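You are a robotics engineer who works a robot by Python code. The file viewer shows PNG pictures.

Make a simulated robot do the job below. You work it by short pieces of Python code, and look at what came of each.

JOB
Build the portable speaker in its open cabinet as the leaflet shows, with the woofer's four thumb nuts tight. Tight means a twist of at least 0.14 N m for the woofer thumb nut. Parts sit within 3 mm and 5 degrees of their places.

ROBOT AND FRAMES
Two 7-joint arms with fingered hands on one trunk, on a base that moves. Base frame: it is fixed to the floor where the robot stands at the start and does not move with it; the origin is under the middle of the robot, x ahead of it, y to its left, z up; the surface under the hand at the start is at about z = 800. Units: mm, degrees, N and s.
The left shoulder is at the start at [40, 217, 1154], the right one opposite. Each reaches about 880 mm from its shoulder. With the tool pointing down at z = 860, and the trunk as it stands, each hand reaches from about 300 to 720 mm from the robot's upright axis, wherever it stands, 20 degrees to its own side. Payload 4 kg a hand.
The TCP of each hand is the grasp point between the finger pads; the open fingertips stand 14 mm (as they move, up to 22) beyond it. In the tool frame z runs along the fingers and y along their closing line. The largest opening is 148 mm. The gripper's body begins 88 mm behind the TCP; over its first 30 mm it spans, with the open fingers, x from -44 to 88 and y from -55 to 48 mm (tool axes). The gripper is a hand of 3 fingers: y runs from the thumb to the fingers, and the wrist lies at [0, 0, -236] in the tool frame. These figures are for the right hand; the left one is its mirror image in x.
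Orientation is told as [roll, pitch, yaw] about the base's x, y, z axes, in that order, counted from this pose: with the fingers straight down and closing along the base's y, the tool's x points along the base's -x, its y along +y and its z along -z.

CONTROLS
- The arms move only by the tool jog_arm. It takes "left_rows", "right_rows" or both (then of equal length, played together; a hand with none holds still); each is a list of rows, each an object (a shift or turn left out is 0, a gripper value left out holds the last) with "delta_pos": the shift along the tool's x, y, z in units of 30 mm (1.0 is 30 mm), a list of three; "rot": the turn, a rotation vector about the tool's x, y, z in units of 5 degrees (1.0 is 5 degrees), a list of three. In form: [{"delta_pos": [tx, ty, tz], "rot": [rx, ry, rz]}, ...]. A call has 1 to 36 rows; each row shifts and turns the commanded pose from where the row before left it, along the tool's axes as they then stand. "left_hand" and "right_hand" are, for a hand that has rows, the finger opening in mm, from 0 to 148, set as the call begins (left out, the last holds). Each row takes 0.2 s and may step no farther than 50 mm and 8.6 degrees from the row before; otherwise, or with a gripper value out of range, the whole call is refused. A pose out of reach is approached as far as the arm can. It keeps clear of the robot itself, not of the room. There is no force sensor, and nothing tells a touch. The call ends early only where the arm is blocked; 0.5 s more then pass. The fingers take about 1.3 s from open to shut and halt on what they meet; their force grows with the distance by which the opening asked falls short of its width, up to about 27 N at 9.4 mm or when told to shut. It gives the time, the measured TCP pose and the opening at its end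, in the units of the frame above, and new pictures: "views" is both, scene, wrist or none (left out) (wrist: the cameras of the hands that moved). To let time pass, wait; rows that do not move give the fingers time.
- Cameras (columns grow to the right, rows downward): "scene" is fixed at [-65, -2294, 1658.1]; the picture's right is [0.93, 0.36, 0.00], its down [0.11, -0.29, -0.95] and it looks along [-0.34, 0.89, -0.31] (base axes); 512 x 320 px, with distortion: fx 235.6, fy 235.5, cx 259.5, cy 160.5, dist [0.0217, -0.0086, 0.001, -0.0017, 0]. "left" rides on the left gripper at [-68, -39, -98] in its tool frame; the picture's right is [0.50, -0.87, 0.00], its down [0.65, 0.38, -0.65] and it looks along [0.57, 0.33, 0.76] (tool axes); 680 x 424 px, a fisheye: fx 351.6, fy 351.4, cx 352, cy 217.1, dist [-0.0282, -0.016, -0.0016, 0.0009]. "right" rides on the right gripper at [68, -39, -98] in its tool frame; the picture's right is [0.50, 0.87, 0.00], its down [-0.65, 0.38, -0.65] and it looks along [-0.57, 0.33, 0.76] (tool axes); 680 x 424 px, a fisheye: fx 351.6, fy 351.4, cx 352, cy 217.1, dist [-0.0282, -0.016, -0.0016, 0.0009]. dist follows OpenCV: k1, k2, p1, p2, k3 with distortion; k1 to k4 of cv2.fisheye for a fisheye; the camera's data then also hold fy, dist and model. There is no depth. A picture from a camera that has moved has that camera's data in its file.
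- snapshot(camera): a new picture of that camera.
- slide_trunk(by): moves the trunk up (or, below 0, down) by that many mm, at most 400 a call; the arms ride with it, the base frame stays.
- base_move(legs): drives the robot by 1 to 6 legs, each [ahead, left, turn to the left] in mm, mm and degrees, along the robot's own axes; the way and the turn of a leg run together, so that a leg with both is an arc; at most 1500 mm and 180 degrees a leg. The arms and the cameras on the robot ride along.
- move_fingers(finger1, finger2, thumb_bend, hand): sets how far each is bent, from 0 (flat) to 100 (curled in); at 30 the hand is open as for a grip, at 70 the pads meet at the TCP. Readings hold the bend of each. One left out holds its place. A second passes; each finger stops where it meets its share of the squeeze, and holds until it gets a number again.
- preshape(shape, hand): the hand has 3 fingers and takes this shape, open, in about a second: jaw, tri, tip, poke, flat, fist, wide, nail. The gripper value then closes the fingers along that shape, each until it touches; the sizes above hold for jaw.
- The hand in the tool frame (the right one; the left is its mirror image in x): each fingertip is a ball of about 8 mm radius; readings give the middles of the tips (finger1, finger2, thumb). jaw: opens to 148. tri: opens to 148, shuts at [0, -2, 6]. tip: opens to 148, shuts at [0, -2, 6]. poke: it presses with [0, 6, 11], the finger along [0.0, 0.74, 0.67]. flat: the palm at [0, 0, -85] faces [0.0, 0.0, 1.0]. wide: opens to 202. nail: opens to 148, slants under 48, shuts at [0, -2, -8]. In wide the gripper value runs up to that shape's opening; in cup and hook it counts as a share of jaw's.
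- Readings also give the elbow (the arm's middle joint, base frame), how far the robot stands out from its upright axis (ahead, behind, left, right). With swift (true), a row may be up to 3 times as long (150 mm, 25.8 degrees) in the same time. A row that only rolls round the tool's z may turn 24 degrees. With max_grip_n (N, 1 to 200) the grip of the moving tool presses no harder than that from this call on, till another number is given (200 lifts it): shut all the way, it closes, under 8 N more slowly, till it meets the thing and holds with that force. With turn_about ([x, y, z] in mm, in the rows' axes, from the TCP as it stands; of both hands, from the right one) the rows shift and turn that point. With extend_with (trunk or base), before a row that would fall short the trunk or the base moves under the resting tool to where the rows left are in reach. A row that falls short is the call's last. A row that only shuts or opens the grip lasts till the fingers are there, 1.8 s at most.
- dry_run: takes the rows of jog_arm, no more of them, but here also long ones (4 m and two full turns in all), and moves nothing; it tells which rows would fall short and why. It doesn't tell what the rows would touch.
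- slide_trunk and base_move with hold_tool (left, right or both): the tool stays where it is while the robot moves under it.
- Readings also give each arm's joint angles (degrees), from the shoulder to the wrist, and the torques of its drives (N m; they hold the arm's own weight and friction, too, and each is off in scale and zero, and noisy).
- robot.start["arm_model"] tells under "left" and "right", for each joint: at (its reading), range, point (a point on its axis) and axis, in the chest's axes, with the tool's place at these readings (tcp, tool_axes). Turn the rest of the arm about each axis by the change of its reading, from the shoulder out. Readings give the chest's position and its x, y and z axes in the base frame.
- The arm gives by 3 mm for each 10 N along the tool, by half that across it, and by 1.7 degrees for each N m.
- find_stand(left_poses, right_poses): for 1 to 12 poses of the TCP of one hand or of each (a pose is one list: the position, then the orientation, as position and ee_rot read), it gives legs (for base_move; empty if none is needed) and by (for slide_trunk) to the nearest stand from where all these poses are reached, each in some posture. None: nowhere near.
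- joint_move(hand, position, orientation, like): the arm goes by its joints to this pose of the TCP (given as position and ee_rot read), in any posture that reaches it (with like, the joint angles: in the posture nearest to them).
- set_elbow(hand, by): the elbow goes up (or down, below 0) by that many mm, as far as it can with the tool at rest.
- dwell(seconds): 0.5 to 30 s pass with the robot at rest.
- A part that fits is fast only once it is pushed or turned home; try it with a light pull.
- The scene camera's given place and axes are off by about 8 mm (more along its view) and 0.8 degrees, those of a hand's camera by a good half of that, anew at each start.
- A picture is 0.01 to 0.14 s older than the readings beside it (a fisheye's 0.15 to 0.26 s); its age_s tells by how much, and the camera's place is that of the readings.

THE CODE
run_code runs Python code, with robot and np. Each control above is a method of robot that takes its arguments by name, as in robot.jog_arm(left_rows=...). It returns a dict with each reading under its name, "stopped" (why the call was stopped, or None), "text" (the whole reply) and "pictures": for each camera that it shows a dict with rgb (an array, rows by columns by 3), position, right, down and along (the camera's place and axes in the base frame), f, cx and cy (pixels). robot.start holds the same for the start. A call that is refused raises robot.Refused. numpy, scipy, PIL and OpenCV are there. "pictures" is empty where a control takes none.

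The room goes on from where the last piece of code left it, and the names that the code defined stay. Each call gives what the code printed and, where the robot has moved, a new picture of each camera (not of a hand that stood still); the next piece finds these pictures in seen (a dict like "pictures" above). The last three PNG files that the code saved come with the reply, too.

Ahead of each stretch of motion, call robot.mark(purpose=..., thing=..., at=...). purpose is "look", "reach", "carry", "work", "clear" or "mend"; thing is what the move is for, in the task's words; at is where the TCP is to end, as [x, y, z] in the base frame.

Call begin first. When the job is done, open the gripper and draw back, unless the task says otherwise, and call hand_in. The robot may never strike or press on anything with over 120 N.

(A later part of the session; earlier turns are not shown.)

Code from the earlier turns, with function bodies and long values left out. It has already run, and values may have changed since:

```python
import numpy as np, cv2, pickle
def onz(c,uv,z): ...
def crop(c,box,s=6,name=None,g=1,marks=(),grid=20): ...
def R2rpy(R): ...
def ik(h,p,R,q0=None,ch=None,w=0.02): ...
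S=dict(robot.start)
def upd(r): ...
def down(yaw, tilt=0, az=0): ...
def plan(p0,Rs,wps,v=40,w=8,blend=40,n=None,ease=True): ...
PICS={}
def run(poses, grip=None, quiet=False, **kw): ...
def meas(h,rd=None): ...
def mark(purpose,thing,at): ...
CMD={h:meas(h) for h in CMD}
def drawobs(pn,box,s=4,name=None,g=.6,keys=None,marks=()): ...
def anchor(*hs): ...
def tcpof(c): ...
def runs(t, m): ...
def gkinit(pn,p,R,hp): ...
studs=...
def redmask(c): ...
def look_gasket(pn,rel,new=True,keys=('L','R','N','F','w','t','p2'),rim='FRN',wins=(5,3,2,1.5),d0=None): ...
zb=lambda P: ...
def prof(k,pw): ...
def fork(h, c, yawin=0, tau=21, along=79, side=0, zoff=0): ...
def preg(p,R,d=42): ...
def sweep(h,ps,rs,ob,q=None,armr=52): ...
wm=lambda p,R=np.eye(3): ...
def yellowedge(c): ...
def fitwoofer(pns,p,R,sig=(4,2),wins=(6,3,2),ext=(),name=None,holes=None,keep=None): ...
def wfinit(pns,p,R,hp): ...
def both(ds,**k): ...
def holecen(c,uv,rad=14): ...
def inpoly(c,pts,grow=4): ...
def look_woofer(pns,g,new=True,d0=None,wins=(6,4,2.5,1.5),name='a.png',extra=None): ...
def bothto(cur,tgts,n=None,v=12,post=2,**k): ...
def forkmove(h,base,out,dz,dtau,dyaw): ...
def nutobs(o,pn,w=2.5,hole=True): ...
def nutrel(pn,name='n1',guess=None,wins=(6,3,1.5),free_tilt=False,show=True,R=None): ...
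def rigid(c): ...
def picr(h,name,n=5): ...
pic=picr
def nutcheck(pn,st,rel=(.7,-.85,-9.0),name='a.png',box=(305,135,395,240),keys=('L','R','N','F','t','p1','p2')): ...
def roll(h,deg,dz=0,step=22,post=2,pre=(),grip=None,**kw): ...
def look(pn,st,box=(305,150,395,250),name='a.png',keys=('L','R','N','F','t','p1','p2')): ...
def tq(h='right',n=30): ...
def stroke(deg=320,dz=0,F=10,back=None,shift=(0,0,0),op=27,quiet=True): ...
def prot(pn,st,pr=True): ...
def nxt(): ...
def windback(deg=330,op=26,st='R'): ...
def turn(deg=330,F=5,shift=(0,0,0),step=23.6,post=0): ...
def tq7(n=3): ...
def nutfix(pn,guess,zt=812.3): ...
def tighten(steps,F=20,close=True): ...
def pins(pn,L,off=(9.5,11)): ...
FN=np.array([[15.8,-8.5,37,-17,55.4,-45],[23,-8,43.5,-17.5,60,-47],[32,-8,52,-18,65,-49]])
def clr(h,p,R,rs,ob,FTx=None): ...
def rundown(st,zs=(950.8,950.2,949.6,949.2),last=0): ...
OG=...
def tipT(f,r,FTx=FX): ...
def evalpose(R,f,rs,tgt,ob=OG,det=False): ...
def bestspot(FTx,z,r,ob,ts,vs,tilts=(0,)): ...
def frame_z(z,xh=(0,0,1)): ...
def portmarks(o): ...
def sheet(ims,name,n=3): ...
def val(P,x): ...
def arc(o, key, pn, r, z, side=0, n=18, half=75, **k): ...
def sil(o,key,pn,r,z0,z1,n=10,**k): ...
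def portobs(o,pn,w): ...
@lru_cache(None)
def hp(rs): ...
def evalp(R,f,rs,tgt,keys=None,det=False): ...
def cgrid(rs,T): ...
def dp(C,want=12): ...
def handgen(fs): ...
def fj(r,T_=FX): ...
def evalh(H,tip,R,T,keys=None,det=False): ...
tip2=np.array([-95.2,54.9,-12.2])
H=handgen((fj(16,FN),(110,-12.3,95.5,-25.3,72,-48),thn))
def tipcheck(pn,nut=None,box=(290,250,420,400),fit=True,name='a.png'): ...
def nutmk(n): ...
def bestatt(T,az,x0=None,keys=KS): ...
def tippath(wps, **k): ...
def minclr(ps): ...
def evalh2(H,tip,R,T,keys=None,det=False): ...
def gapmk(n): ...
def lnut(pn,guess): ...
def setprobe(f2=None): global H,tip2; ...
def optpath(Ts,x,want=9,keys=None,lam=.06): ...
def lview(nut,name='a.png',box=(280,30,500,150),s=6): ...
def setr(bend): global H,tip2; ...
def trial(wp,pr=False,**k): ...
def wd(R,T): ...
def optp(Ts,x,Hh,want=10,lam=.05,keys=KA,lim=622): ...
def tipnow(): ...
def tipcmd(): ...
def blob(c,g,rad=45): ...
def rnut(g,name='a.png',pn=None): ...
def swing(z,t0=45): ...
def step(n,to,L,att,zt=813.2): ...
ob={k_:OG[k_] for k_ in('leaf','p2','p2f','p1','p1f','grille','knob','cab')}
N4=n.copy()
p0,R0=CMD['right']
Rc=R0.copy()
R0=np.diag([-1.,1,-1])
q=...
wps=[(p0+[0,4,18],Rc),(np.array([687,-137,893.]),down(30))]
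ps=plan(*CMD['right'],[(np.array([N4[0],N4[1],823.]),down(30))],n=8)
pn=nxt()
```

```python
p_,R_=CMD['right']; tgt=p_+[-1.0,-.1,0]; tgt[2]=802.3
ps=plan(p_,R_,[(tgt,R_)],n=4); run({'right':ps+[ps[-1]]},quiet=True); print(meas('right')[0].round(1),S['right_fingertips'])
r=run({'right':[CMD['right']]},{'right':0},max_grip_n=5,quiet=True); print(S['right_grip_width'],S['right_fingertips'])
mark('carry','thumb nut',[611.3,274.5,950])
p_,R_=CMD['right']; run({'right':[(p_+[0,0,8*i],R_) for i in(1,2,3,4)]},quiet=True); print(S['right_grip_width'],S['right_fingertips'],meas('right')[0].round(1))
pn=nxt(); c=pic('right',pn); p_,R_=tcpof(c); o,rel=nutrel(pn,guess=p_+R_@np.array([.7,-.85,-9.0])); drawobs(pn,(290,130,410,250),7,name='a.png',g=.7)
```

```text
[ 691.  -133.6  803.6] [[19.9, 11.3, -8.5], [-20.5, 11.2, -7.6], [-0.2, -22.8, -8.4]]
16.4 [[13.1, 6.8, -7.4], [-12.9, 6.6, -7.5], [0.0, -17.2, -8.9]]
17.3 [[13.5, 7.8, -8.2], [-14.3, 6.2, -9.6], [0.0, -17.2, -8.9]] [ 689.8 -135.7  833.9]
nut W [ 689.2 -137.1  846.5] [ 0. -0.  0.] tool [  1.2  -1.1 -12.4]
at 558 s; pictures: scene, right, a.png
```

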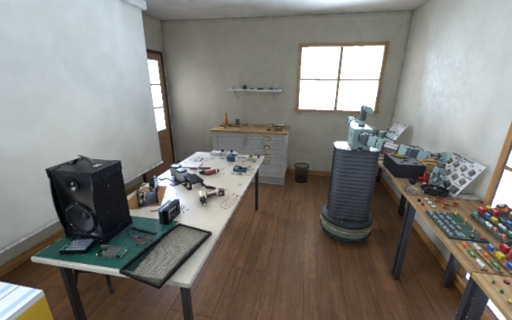

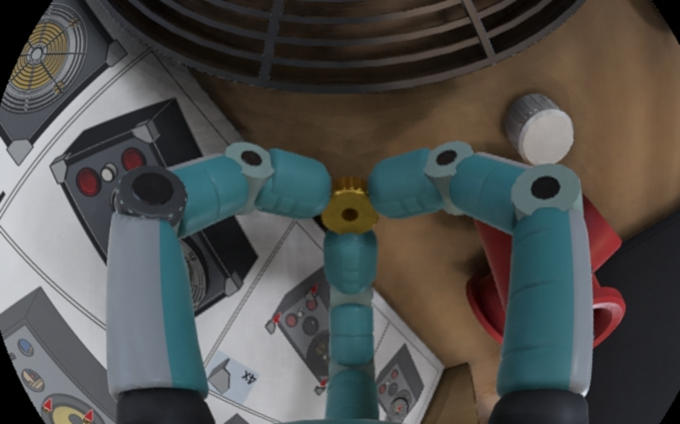

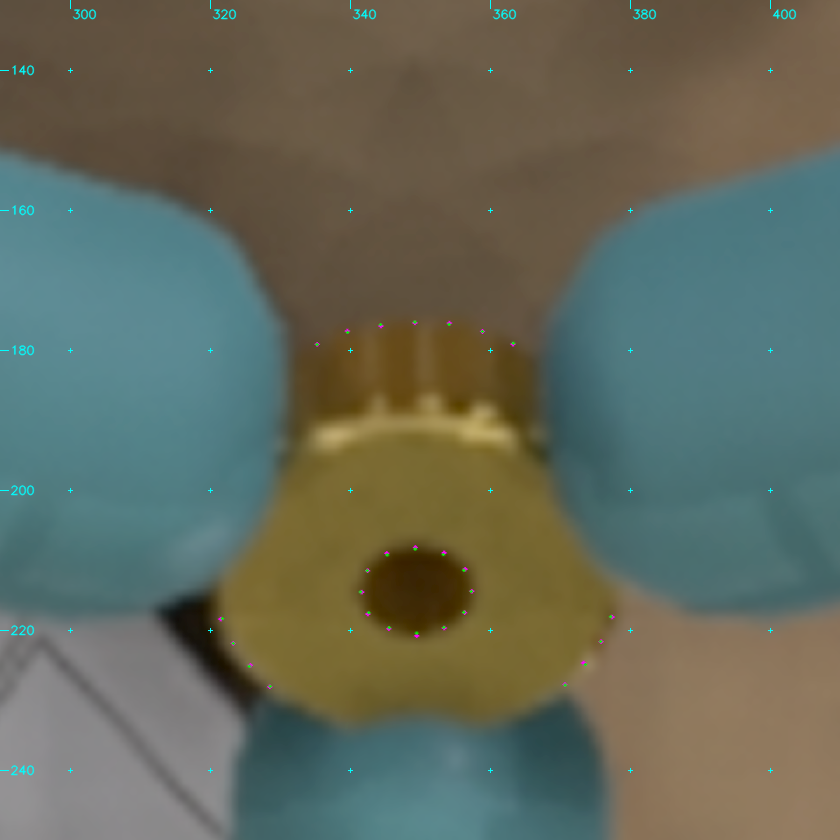

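```python
ks=[]
for k_,c_ in PICS.items():
    if k_.startswith('r') and 'tips' in c_ and c_['tips'] is not None and 'tcp' in c_:
        t_=np.array(c_['tips'])
        if abs(t_[2][1]+17)<2.5 and abs(t_[2][2]+8.5)<2: ks.append(k_); print(k_,c_['tcp'][0].round(1),R2rpy(c_['tcp'][1]).round(0),t_.tolist())
```

```text
r35 [ 414.  -114.3  803.4] [  -0.   -0. -115.] [[14.4, 7.5, -9.3], [-13.3, 8.1, -9.0], [-0.3, -16.7, -8.5]]
r36 [ 413.9 -113.4  826. ] [  -0.    0. -115.] [[13.9, 6.9, -7.8], [-13.3, 8.1, -9.0], [0.3, -16.5, -7.8]]
r37 [529.9 193.6 975.6] [  0.  -0. -58.] [[13.9, 6.9, -7.8], [-13.3, 8.1, -9.0], [0.3, -16.5, -7.8]]
r38 [531.8 192.3 965. ] [  0.  -0. -58.] [[13.9, 6.9, -7.8], [-13.3, 8.1, -9.0], [0.3, -16.5, -7.8]]
r39 [530.3 191.2 956.9] [  0.  -0. -58.] [[13.9, 6.9, -7.8], [-12.1, 8.3, -8.7], [0.3, -16.5, -7.8]]
r40 [530.1 192.3 955.4] [   0.   -0. -148.] [[13.4, 7.0, -8.8], [-12.1, 8.3, -8.7], [-0.3, -16.3, -9.4]]
r42 [529.2 193.2 948.9] [ -0.   0. -13.] [[14.1, 7.0, -8.3], [-13.2, 6.8, -9.4], [0.3, -15.3, -9.7]]
r57 [529.9 193.2 947.8] [ -0.  -0. -53.] [[13.0, 6.9, -8.8], [-12.4, 8.9, -9.2], [-0.6, -14.8, -9.4]]
r58 [530.2 193.1 947.5] [ -0.  -0. -60.] [[13.7, 6.9, -8.6], [-12.4, 8.6, -8.7], [0.4, -16.4, -9.1]]
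r59 [529.9 193.5 948.4] [ -0.  -0. -76.] [[14.5, 5.3, -8.5], [-11.0, 10.3, -9.0], [0.4, -16.4, -9.1]]
r60 [530.4 194.2 948.7] [ -0.  -0. -98.] [[12.8, 6.6, -8.2], [-13.4, 7.5, -8.8], [0.4, -16.4, -9.1]]
r61 [529.6 194.4 949.3] [  -0.   -1. -120.] [[14.3, 5.7, -9.2], [-11.6, 7.7, -9.2], [0.4, -16.4, -9.1]]
r62 [529.6 194.6 949.2] [  -0.   -1. -120.] [[13.8, 7.0, -9.4], [-13.1, 8.0, -8.5], [0.4, -16.4, -9.1]]
r63 [530.  193.7 949. ] [   0.   -0. -135.] [[13.8, 6.9, -9.4], [-13.1, 8.0, -8.5], [0.4, -16.4, -9.1]]
r64 [530.  193.3 949.2] [   0.   -0. -150.] [[12.7, 7.4, -9.9], [-11.8, 10.1, -8.8], [0.4, -16.4, -9.1]]
r65 [530.6 192.7 949.1] [   0.   -0. -157.] [[12.5, 7.9, -9.6], [-14.0, 5.1, -8.8], [0.6, -15.3, -9.3]]
r68 [ 412.3 -166.6  826. ] [ -0.  -0. -92.] [[12.4, 6.5, -9.1], [-13.8, 7.7, -7.1], [0.1, -15.7, -8.7]]
r69 [529.3 355.  972.1] [  0.   0. -52.] [[12.7, 7.6, -7.4], [-13.7, 6.7, -8.5], [0.1, -15.7, -8.7]]
r70 [530.3 355.5 962.4] [  0.   0. -52.] [[12.7, 7.6, -7.4], [-13.4, 7.9, -9.3], [0.1, -15.7, -8.7]]
r77 [529.7 355.1 948.4] [  -0.    0. -165.] [[12.3, 7.8, -8.3], [-12.7, 6.8, -8.8], [0.4, -16.0, -9.8]]
r78 [529.7 356.3 948.2] [  0.  -0. 158.] [[13.2, 7.7, -7.6], [-13.2, 7.0, -8.7], [-0.6, -15.1, -9.5]]
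r79 [530.8 356.8 948.9] [  0.  -0. 120.] [[14.4, 7.5, -8.2], [-11.5, 8.6, -9.0], [-0.6, -15.1, -9.5]]
r80 [531.6 356.4 949.1] [-0. -0. 83.] [[14.4, 7.5, -8.2], [-11.5, 8.6, -9.0], [-0.6, -15.1, -9.5]]
r81 [531.5 355.8 949.9] [-0. -0. 61.] [[12.7, 7.5, -8.0], [-12.3, 11.1, -7.9], [-0.6, -15.1, -9.5]]
r82 [531.1 355.7 949.8] [ 0. -0. 38.] [[12.7, 7.5, -8.0], [-11.3, 10.2, -7.9], [0.3, -14.6, -10.4]]
r83 [530.9 355.4 950.1] [-0. -0. 16.] [[13.0, 8.3, -9.3], [-11.7, 9.5, -7.9], [0.0, -14.8, -9.3]]
r84 [530.9 355.3 950. ] [ 0.  0. -7.] [[11.7, 8.9, -9.0], [-12.1, 7.5, -7.6], [0.0, -14.8, -9.3]]
r85 [530.8 356.6 950.2] [  0.  -0. -14.] [[12.0, 10.5, -8.0], [-12.3, 8.1, -9.4], [0.1, -16.0, -8.9]]
r88 [ 413.3 -213.2  831.6] [  -0.   -0. -160.] [[13.3, 6.8, -9.4], [-13.8, 7.8, -9.4], [-0.6, -16.1, -9.3]]
r89 [449.  276.6 967.9] [  0.  -0. -40.] [[13.9, 6.7, -9.5], [-13.8, 7.8, -9.4], [-0.6, -16.1, -9.3]]
r90 [449.  273.  959.8] [  0.  -0. -40.] [[13.8, 5.8, -9.1], [-13.8, 7.8, -9.4], [-0.1, -16.7, -9.0]]
r91 [449.1 273.9 959.5] [  0.  -0. -40.] [[13.4, 6.7, -9.8], [-14.0, 6.5, -9.9], [-0.1, -16.7, -9.0]]
r92 [449.2 275.5 949. ] [  0.  -0. -40.] [[13.4, 6.7, -9.8], [-14.0, 6.5, -9.9], [-0.5, -17.1, -7.4]]
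r98 [448.4 275.9 948.4] [-0. -0. 80.] [[12.9, 7.0, -7.5], [-13.1, 6.8, -8.6], [-1.1, -16.1, -8.3]]
r99 [449.3 276.6 949. ] [-0.  0. 43.] [[15.1, 4.9, -8.0], [-11.3, 9.9, -9.4], [-0.1, -15.5, -7.7]]
r100 [448.9 276.2 949.1] [-0. -0.  6.] [[13.5, 4.8, -8.2], [-10.8, 8.2, -8.5], [-1.1, -15.1, -9.1]]
r101 [449.9 275.5 949.8] [ -0.  -0. -17.] [[12.5, 6.0, -7.8], [-13.0, 7.9, -9.2], [-0.4, -14.9, -7.8]]
r107 [ 718.7   73.  1034.6] [-24.  30.  81.] [[12.9, 8.0, -9.7], [-62.5, 34.7, 3.4], [0.2, -15.5, -8.0]]
r108 [ 718.7   73.  1034.6] [-24.  30.  81.] [[12.9, 8.0, -9.7], [-71.0, 41.0, 1.5], [0.2, -15.5, -8.0]]
r109 [722.9  74.4 962.7] [-24.  31.  81.] [[12.9, 8.0, -9.7], [-86.0, 49.1, -3.5], [0.2, -15.5, -8.0]]
r110 [731.7  70.2 885.2] [-22.  29.  81.] [[12.9, 8.0, -9.7], [-95.3, 54.8, -12.2], [0.2, -15.5, -8.0]]
r111 [731.   70.7 872.5] [-22.  29.  82.] [[12.9, 8.0, -9.7], [-94.6, 54.1, -10.1], [0.2, -15.5, -8.0]]
r112 [728.9  40.5 871.1] [-22.  29.  81.] [[12.9, 8.0, -9.7], [-96.7, 47.0, -9.9], [0.2, -15.5, -8.0]]
r113 [729.7  40.  870.6] [-22.  29.  81.] [[12.9, 8.0, -9.7], [-96.1, 56.1, -12.5], [0.2, -15.5, -8.0]]
r114 [738.9  75.7 910.1] [-37.  46.  78.] [[12.9, 8.0, -9.7], [-96.1, 56.1, -12.5], [0.2, -15.5, -8.0]]
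r115 [731.5  85.7 895.6] [-25.  36.  85.] [[12.9, 8.0, -9.7], [-95.4, 54.8, -11.8], [0.2, -15.5, -8.0]]
r127 [ 689.7 -135.5  834.1] [-0. -0. 30.] [[13.5, 7.8, -8.2], [-14.3, 6.2, -9.6], [0.0, -17.2, -8.9]]
at 558 s; pictures: none, as the robot has not moved
```

```python
sheet([crop(PICS[k_],(310,160,390,245),5,g=.7,grid=10) for k_ in('r36','r69','r90','r127','r39','r70','r91','r92')],'a.png',4)
for k_ in('r36','r69','r90','r127'):
    p_,R_=tcpof(PICS[k_]); nutrel(k_,guess=p_+R_@np.array([.7,-.85,-10.0]))
```

```text
nut W [ 413.3 -112.   835.4] [ 0. -0. -0.] tool [ 1.  -1.2 -9.4]
nut W [528.8 355.3 983. ] [ 0. -0.  0.] tool [  0.3  -0.3 -11.3]
nut W [447.3 272.8 972.8] [-0. -0.  0.] tool [  0.5  -0.6 -13.2]
nut W [ 689.2 -137.1  846.5] [-0. -0.  0.] tool [  1.3  -1.1 -12.4]
at 558 s; pictures: a.png
```

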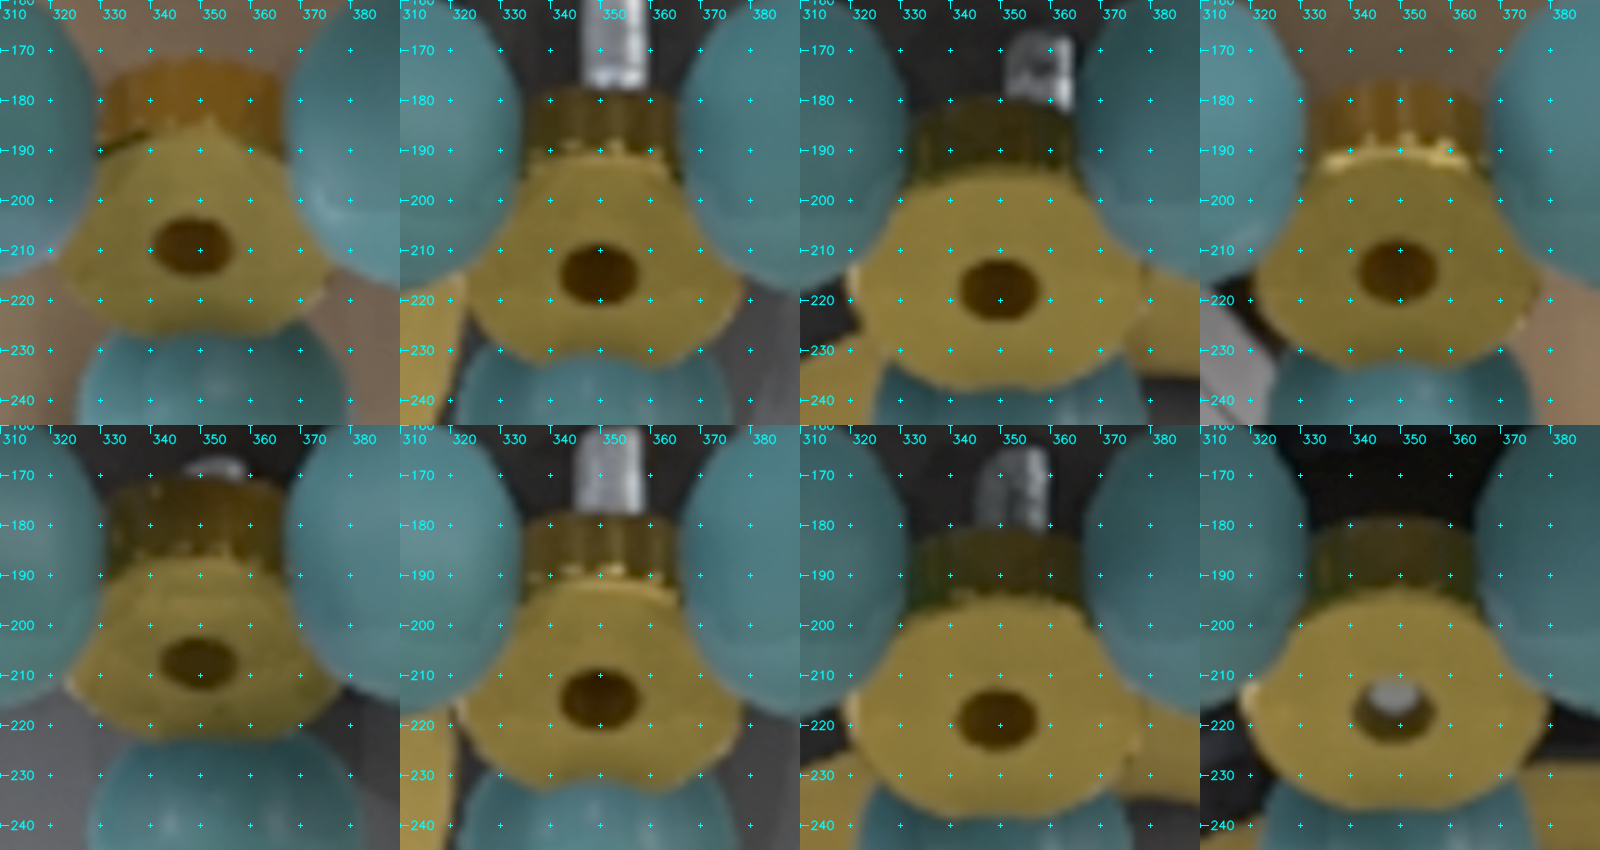

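```python
sF=studs['F']; print(sF)
anchor('right'); p0,Rc=CMD['right']
wps=[(np.array([684,-133,895.]),down(36)),(np.array([655,-80,975.]),down(90)),(np.array([620,60,1000.]),down(170)),(np.array([611,200,995.]),down(250)),(np.array([sF[0],sF[1],974.]),down(295))]
ps=plan(p0,Rc,wps,v=22,w=8.5,blend=40,ease=False); print(len(ps))
q=np.array(S['right_joint angles'])
for i,(p_,R_) in enumerate(ps):
    r_=ik('right',p_,R_,q); q=r_[0]
    if i%3==0 or i==len(ps)-1: print(p_.round(0),R2rpy(R_).round(0),np.round(q),r_[1],[x for x in clr('right',p_,R_,(16,)*3,OG,FN)[:2]])
```

```text
[611.2613753  274.53700735 934.8       ]
34
[ 688. -135.  855.] [-0. -0. 32.] [  84.   39.  -91.   59. -122.  101.   46.] 0.0 [(24.5, 'p2f', 'f11'), (30.6, 'p2', 'f11')]
[ 680. -125.  904.] [ 0.  0. 46.] [  91.   41.  -94.   64. -122.  106.   34.] 0.0 [(35.0, 'p2f', 'f20'), (40.2, 'p2', 'f20')]
[665. -99. 946.] [ 0.  0. 70.] [  97.   41.  -97.   71. -119.  109.   14.] 0.0 [(61.5, 'p2f', 'f20'), (63.1, 'p2', 'f20')]
[653. -68. 973.] [ 0.  0. 95.] [ 101.   40.  -99.   77. -117.  110.   -5.] 0.0 [(63.8, 'cab', 'f20'), (88.5, 'p2f', 'f10')]
[642. -27. 984.] [  0.   0. 120.] [ 103.   38. -100.   81. -115.  109.  -23.] 0.0 [(57.1, 'cab', 'f20'), (100.2, 'p2f', 'f10')]
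[631.  17. 992.] [  0.   0. 145.] [ 105.   34. -101.   85. -112.  108.  -41.] 0.0 [(57.9, 'cab', 'f20'), (84.0, 'shaft', 'f20')]
[622.  60. 998.] [  0.   0. 170.] [ 106.   30. -101.   86. -110.  107.  -60.] 0.0 [(63.5, 'cab', 'f10'), (74.4, 'shaft', 'f20')]
[617. 104. 998.] [   0.    0. -165.] [ 106.   25. -102.   86. -108.  105.  -79.] 0.0 [(64.0, 'cab', 'f10'), (74.0, 'woof', 'th0')]
[614. 148. 997.] [   0.    0. -140.] [ 107.   19. -102.   84. -106.  103. -100.] 0.0 [(48.3, 'woof', 'th0'), (62.5, 'cab', 'f10')]
[612. 191. 994.] [   0.    0. -115.] [ 107.   13. -103.   80. -104.  102. -122.] 0.0 [(34.6, 'woof', 'th0'), (59.5, 'cab', 'f10')]
[611. 233. 986.] [  0.   0. -90.] [ 106.    7. -104.   76. -102.  100. -145.] 0.0 [(25.1, 'woof', 'th0'), (51.2, 'cab', 'f10')]
[611. 275. 974.] [  0.   0. -65.] [ 105.    0. -104.   70. -101.   99. -169.] 0.0 [(13.5, 'woof', 'f10'), (39.6, 'cab', 'f10')]
at 558 s; pictures: none, as the robot has not moved
```

```python
REL=(.5,-.7,-11.4); Rf=down(288); off=Rf@np.array(REL)
wps=[(np.array([684,-133,895.]),down(36)),(np.array([655,-80,975.]),down(88)),(np.array([620,60,1000.]),down(166)),(np.array([611,205,994.]),down(246)),(np.array([sF[0]-off[0],sF[1]-off[1],972.]),Rf)]
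ps=plan(p0,Rc,wps,v=22,w=8.5,blend=40,ease=False); print(len(ps))
r=run({'right':ps+[ps[-1]]*2})
pn=nxt(); nutcheck(pn,'F',rel=REL)
```

```text
33
right [610.  276.4 973.7] [  0.    0.1 -72.2] err [-2.   2.2  1.7] [ 0.1  0.  -0.2] w 17.1 bend [71.0, 71.0, 58.0] tips [[14.4, 7.1, -8.1], [-14.3, 6.2, -9.6], [0.0, -17.2, -8.9]] 
  q [105.9, 1.3, -105.1, 72.4, -100.0, 97.3, -160.2] tq [15.96, 1.65, 5.89, -1.0, -0.07, -0.08, -0.08]
clock 566.2 chest [  82.3  230.  1149.6]

r128 [-0.7   0.5  -0.78 -0.02 -0.12  0.21]; 
rms 0.43 bad: []
tcp [609.09 275.52 972.67] [  0.2   0.1 -72. ] | nut size-based [ -3.86   1.75 984.83] tool [  1.3  -1.3 -12.2] | held [ -3.4    1.31 984.07]
at 566 s; pictures: scene, right, a.png
```

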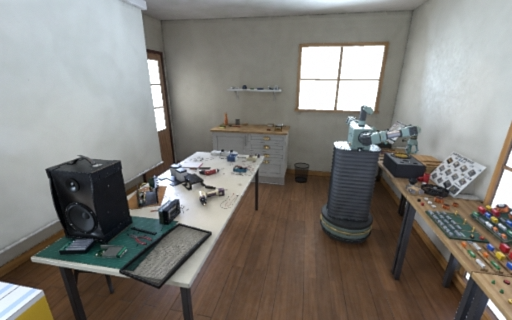

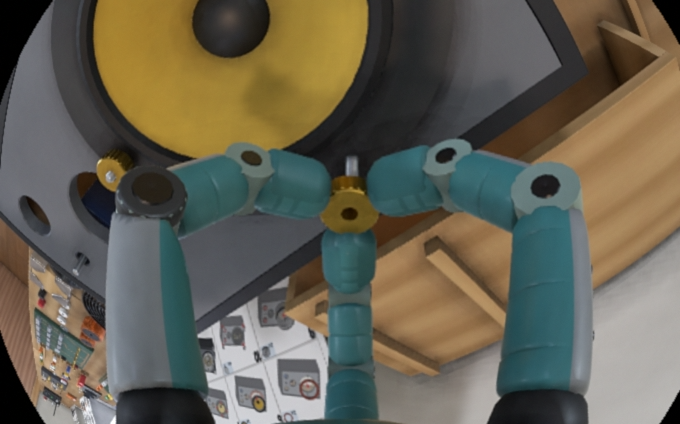

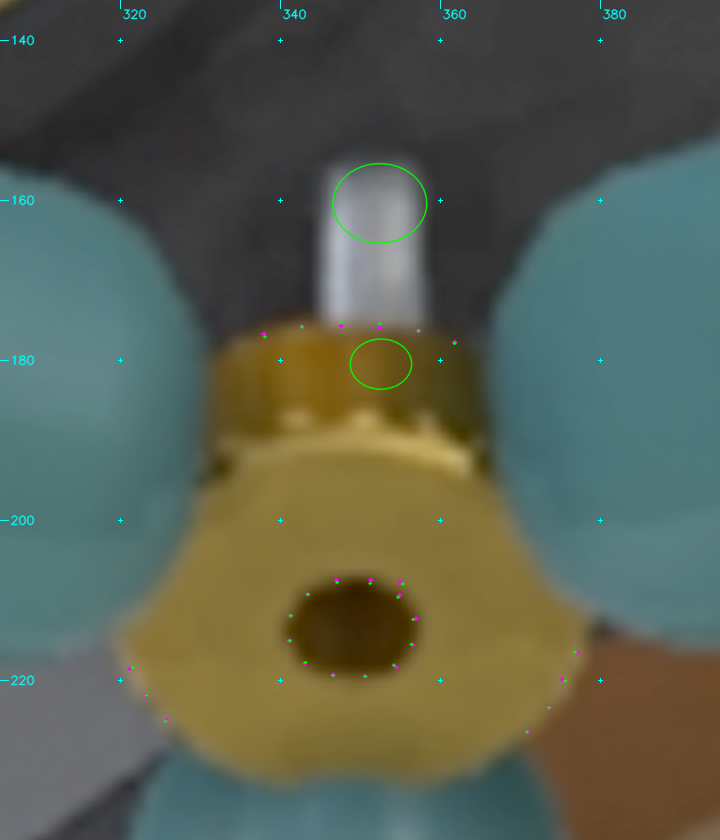

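```python
p_,R_=CMD['right']; ps=plan(p_,R_,[(p_+[2.6,-1.2,-10],R_)],n=3); run({'right':ps+[ps[-1]]*2},quiet=True)
pn=nxt(); nutcheck(pn,'F',rel=REL)
```

```text
r129 [-0.42 -0.39  0.49 -0.   -0.05  0.08]; 
rms 0.48 bad: []
tcp [613.64 273.23 962.85] [  0.1   0.  -72.1] | nut size-based [  0.79  -0.61 974.87] tool [  1.2  -1.3 -12. ] | held [  1.18  -0.98 974.24]
at 567 s; pictures: scene, right, a.png
```

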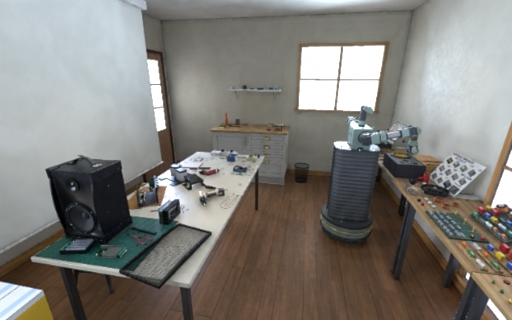

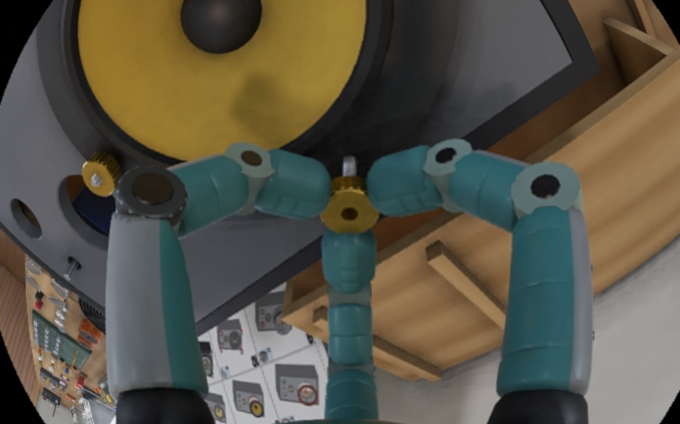

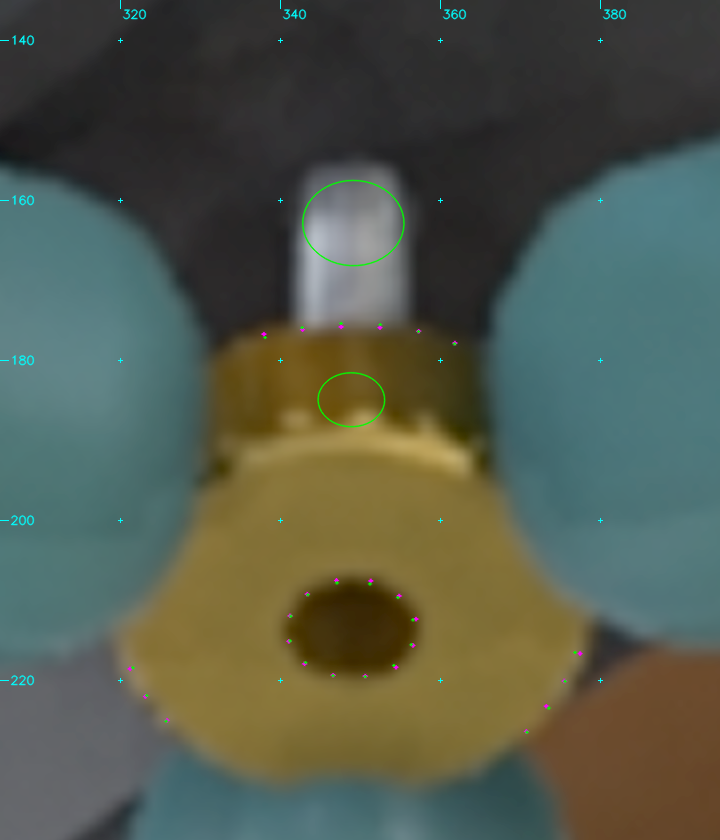

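```python
for k_,u in(('r128',(351.3,155)),('r129',(348.9,155))):
    c=PICS[k_]; p_,R_=tcpof(c); cam=c['position']; dd=(p_-cam)[:2]; dd/=np.linalg.norm(dd)
    b=onz(c,u,944.7)[:2]+2.5*dd; nn=(p_+R_@np.array(REL))[:2]; print(k_,p_.round(1),c['tcp'][0].round(1),'stud',b.round(1),'nut-stud',(nn-b).round(1))
for k_,u in(('r69',(353,152)),('r70',(351.5,155)),('r91',(352,163.5))):
    c=PICS[k_]; print(k_,tcpof(c)[0].round(1))
sheet([crop(PICS[k_],(325,140,375,200),7,g=.7,grid=10) for k_ in('r38','r70','r91','r129')],'a.png',4)
print(meas('right')[0],CMD['right'][0])
```

```text
r128 [609.1 275.5 972.7] [609.8 275.  973.4] stud [610.9 274.2] nut-stud [-2.7  1.6]
r129 [613.6 273.2 962.8] [614.1 273.6 962.4] stud [610.5 275.1] nut-stud [ 2.3 -1.7]
r69 [529.3 355.3 971.7]
r70 [530.5 355.2 963.2]
r91 [449.3 274.8 959. ]
[614.49301499 273.9582715  962.4       ] [614.68162336 273.07779099 962.        ]
at 567 s; pictures: a.png
```

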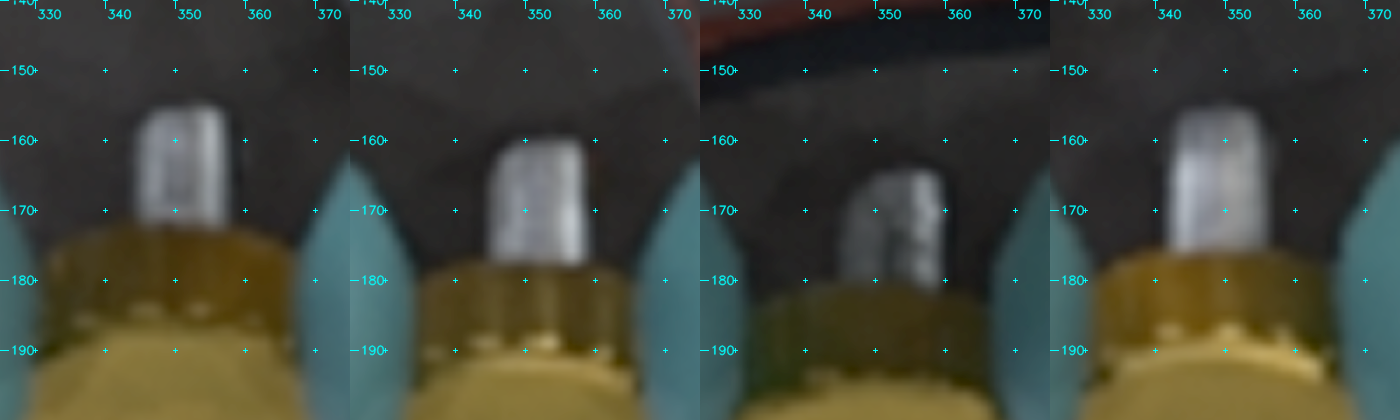

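```python
p_,R_=CMD['right']; ps=plan(p_,R_,[(p_+[-2.0,1.3,-3],R_)],n=2); run({'right':ps+[ps[-1]]*2},quiet=True)
pn=nxt(); nutcheck(pn,'F',rel=REL); print(meas('right')[0])
```

```text
r130 [-0.21 -0.1   0.57  0.02 -0.12  0.1 ]; 
rms 0.45 bad: []
tcp [611.6  274.54 960.44] [  0.2  -0.  -72.1] | nut size-based [ -1.54   1.06 973.05] tool [  1.6  -1.4 -12.6] | held [ -0.78   0.35 971.84]
[611.98091757 275.29594355 960.5       ]
at 568 s; pictures: scene, a.png
```

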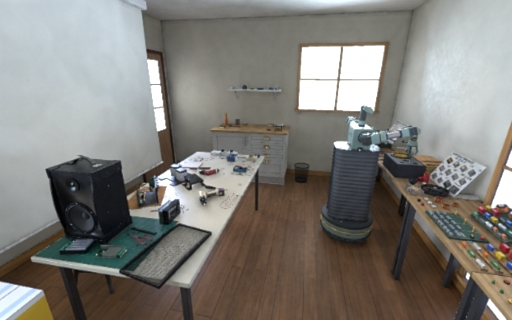

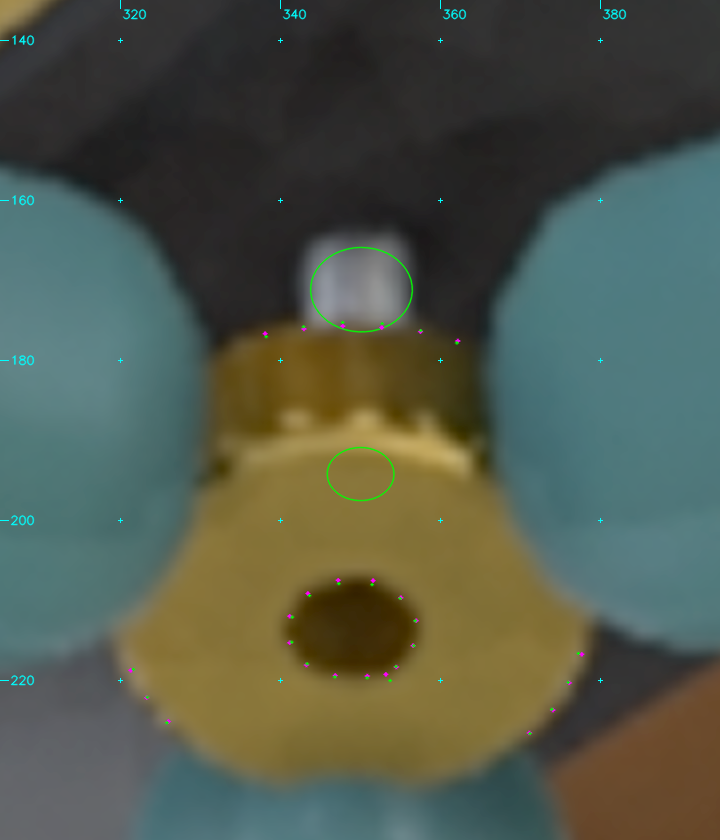

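```python
p_,R_=CMD['right']; ps=plan(p_,R_,[(p_+[0.2,0,-9.8],R_)],n=4); run({'right':ps+[ps[-1]]*2},quiet=True)
pn=nxt(); nutcheck(pn,'F',rel=REL); print(meas('right')[0],S['right_fingertips'],S['right_joint torques'])
```

```text
r131 [-0.32 -0.24  0.77  0.02 -0.09  0.18]; 
rms 0.4 bad: []
tcp [612.19 274.86 951.74] [  0.2   0.  -72. ] | nut size-based [ -1.12   1.35 964.66] tool [  1.6  -1.6 -12.9] | held [ -0.18   0.46 963.14]
[612.88499087 275.24445128 951.4       ] [[14.4, 7.1, -8.1], [-13.9, 7.2, -8.0], [0.0, -17.2, -8.9]] [15.48, 1.91, 5.84, -1.22, -0.18, -0.17, 0.0]
at 570 s; pictures: scene, right, a.png
```

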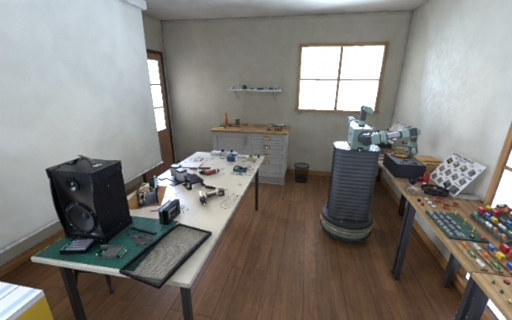

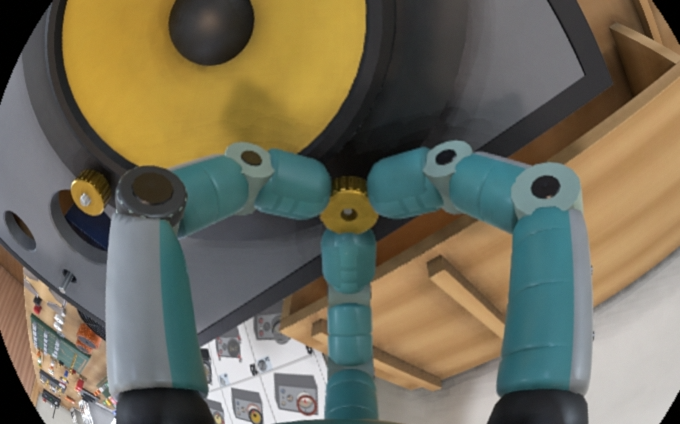

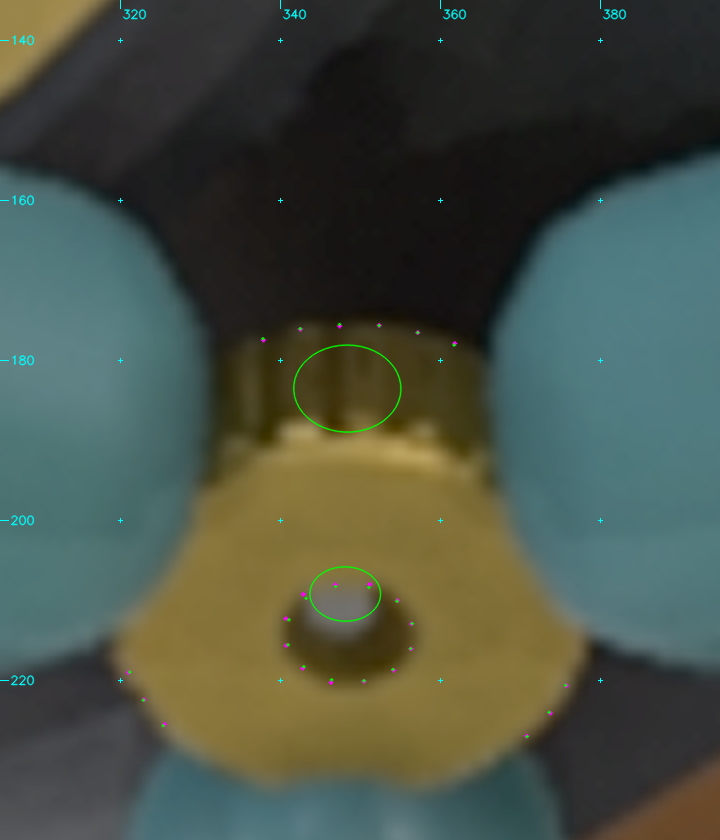

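```python
mark('work','thumb nut (screw down on the far stud)',[sF[0],sF[1],949.5])
p_,R_=CMD['right']; run({'right':[(p_+[-.3,0,-.5],R_)]*3},{'right':26},quiet=True)
pn=nxt(); pic('right',pn); print(prot(pn,'F'),meas('right')[0],S['right_joint angles']); look(pn,'F')
```

```text
r132 stand-out 0.09 stud in tool [ 0.1 -0.1] W off [-0.2  0.1]
(np.float64(0.08542032339698835), array([-0.16532932,  0.05427967])) [612.17957842 275.8708643  951.5       ] [103.7, 1.2, -105.8, 72.4, -100.9, 95.3, -159.1]

r132 [-0.63 -1.05  0.38 -0.01 -0.18  0.13]; 
rms 0.51 bad: []
tcp [611.31 274.18 951.12] [  0.2   0.  -72.1] stud in tool [ 0.36  0.1  -8.  ]
at 571 s; pictures: scene, right, a.png
```

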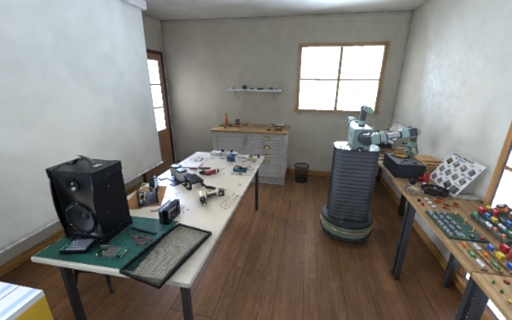

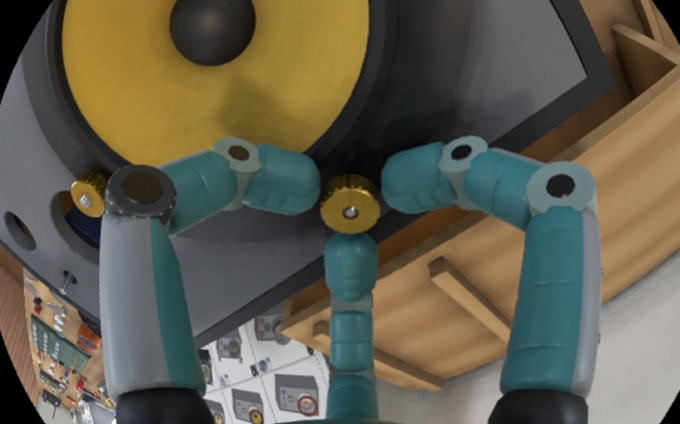

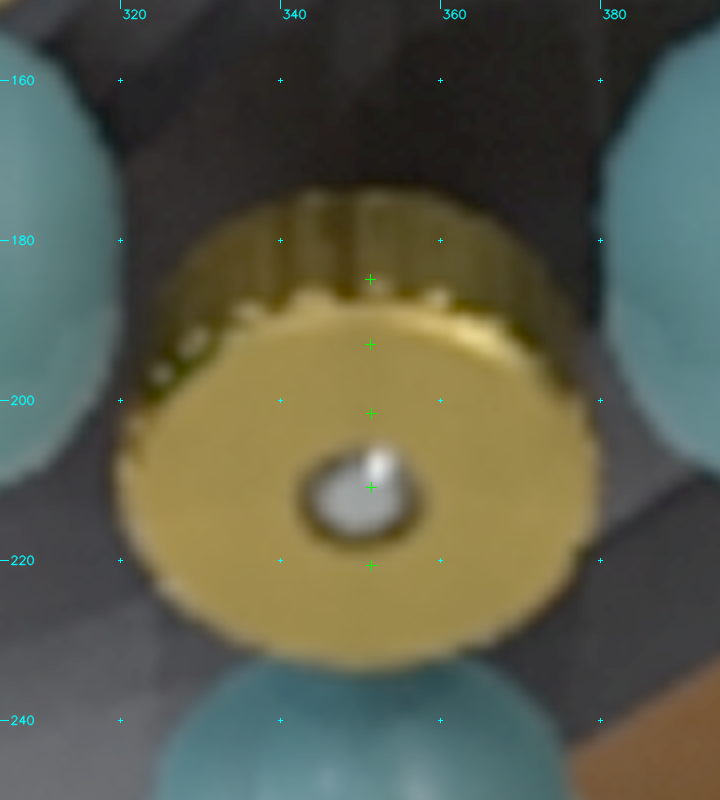

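```python
rundown('F')
```

```text
w 17.3 17.1 tips [[12.1, 7.5, -7.7], [-12.6, 7.0, -8.3], [0.7, -16.0, -9.1]] tq [16.68, -0.29, 6.38, 1.37, -0.54, -0.31, 0.0] tcp [611.5 275.5 949.8] 575.9
r133 stand-out 1.11 stud in tool [-0.6  1. ] W off [ 1.2 -0.3]
  w 16.9 17.6 tips [[14.0, 6.8, -8.9], [-13.2, 7.9, -8.7], [-0.1, -15.8, -8.9]] tq [15.75, -0.64, 6.29, 1.12, -0.47, -0.19, 0.0] tcp [611.3 275.5 948.8] 585.1
r134 stand-out 1.71 stud in tool [-1.  -1.2] W off [-0.9 -1.3]
  w 15.8 15.2 tips [[13.1, 7.8, -7.6], [-12.9, 7.4, -7.9], [0.4, -15.6, -7.4]] tq [16.61, -0.68, 6.77, 1.48, -0.15, 0.19, -0.01] tcp [612.9 276.  949.6] 594.4
r135 stand-out 2.22 stud in tool [-0.7 -0.5] W off [-0.3 -0.8]
  w 16.7 14.4 tips [[12.6, 6.8, -8.2], [-13.1, 7.1, -8.1], [-0.3, -14.5, -7.4]] tq [17.66, -0.99, 7.54, 1.99, 0.0, 0.0, 0.02] tcp [612.5 275.8 949.6] 603.5
r136 stand-out 2.85 stud in tool [-0.4 -0.6] W off [-0.4 -0.6]
[612.58162336 274.37779099 947.53115895] [612.56202383 275.12120468 948.9160777 ]
at 608 s; pictures: scene, a.png
```

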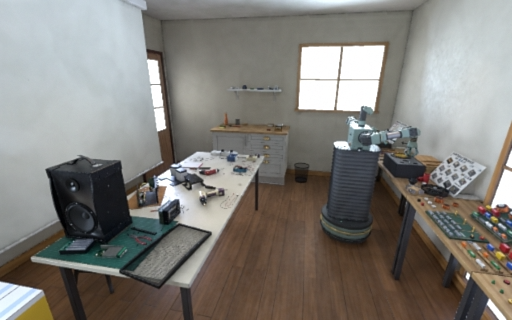

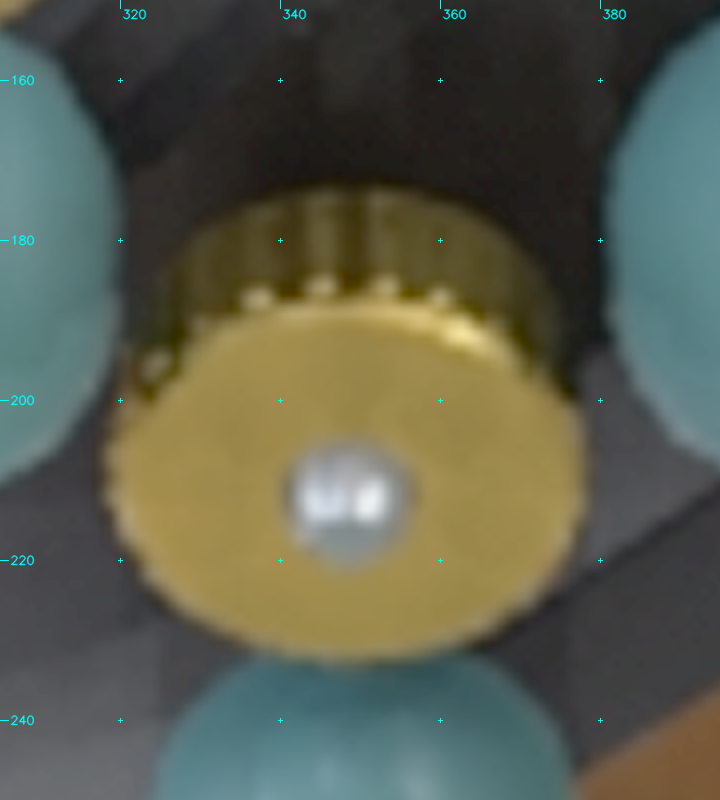

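```python
ks=tighten([200,37.5,37.5,37.5])
```

```text
200 tq7 0.03 w 13.6 [[12.1, 8.2, -8.8], [-12.7, 7.2, -7.6], [0.2, -15.0, -9.1]] [610.8 276.  947.8] q1 18.68
37.5 tq7 0.05 w 13.6 [[11.9, 7.5, -9.1], [-12.7, 7.2, -7.6], [0.2, -15.0, -9.1]] [610.7 276.5 947.7] q1 17.56
37.5 tq7 0.13 w 13.7 [[14.7, 4.4, -7.5], [-10.2, 9.5, -9.5], [-0.4, -14.9, -8.0]] [613.1 276.9 948.9] q1 16.33
37.5 tq7 0.24 w 13.5 [[15.3, 4.7, -8.7], [-10.8, 9.2, -8.9], [-0.4, -14.9, -8.0]] [612.8 275.9 949.6] q1 16.76
at 617 s; pictures: scene, right, b.png
```

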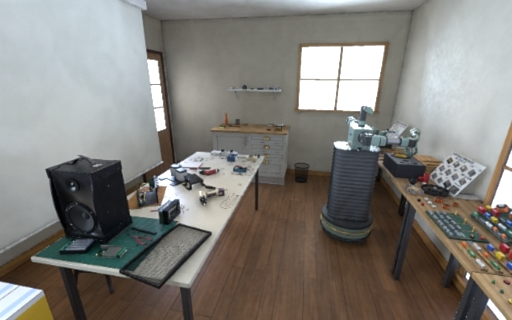

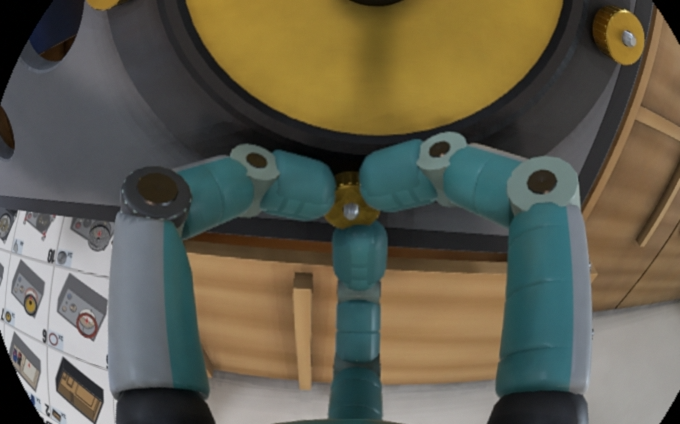

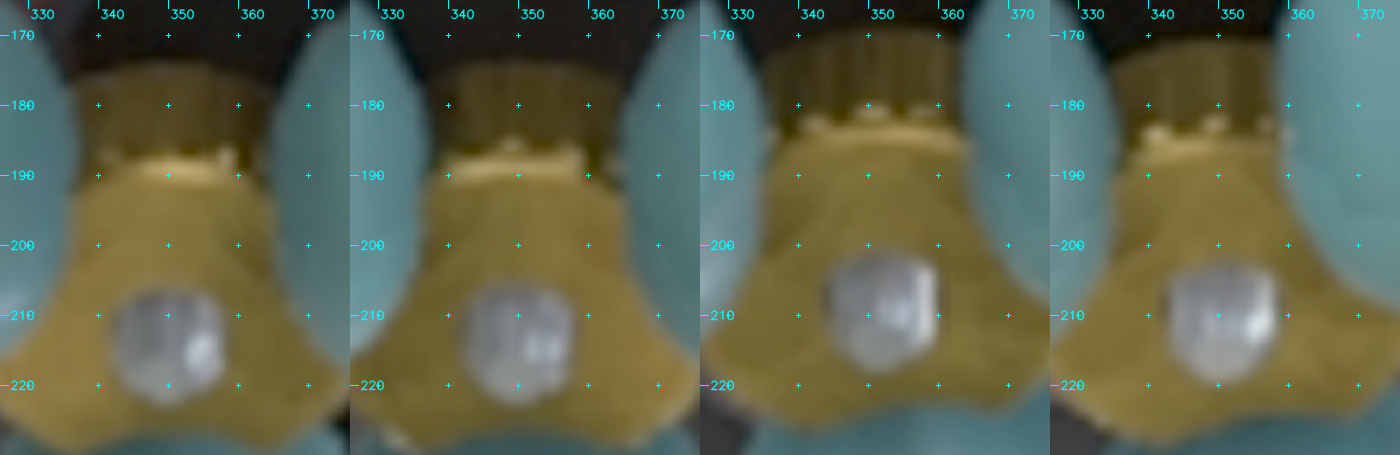

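```python
print(windback(deg=94,st='F'))
ks=tighten([30,30,30]); print(tq7(2),S['right_joint angles'])
```

```text
r141 stand-out 3.12 stud in tool [0.1 0.4] W off [-0.4  0. ]
(np.float64(3.121381615665541), array([-0.41430036,  0.02790358]))
30 tq7 0.08 w 15.3 [[14.9, 3.3, -8.9], [-10.9, 11.3, -8.4], [-0.1, -14.3, -9.8]] [612.5 276.5 950.4] q1 14.82
30 tq7 0.38 w 15.1 [[13.4, 5.2, -8.9], [-12.5, 9.3, -9.1], [-0.1, -14.3, -9.8]] [612.5 275.5 951.8] q1 13.96
30 tq7 0.44 w 15.5 [[13.0, 8.1, -8.2], [-12.5, 7.2, -8.5], [-0.1, -14.3, -9.8]] [612.7 276.5 951.5] q1 11.46
[0.44, 0.47, 0.45] [89.5, 1.9, -80.6, 72.3, -135.7, 121.9, 137.8]
at 627 s; pictures: scene, right, b.png
```

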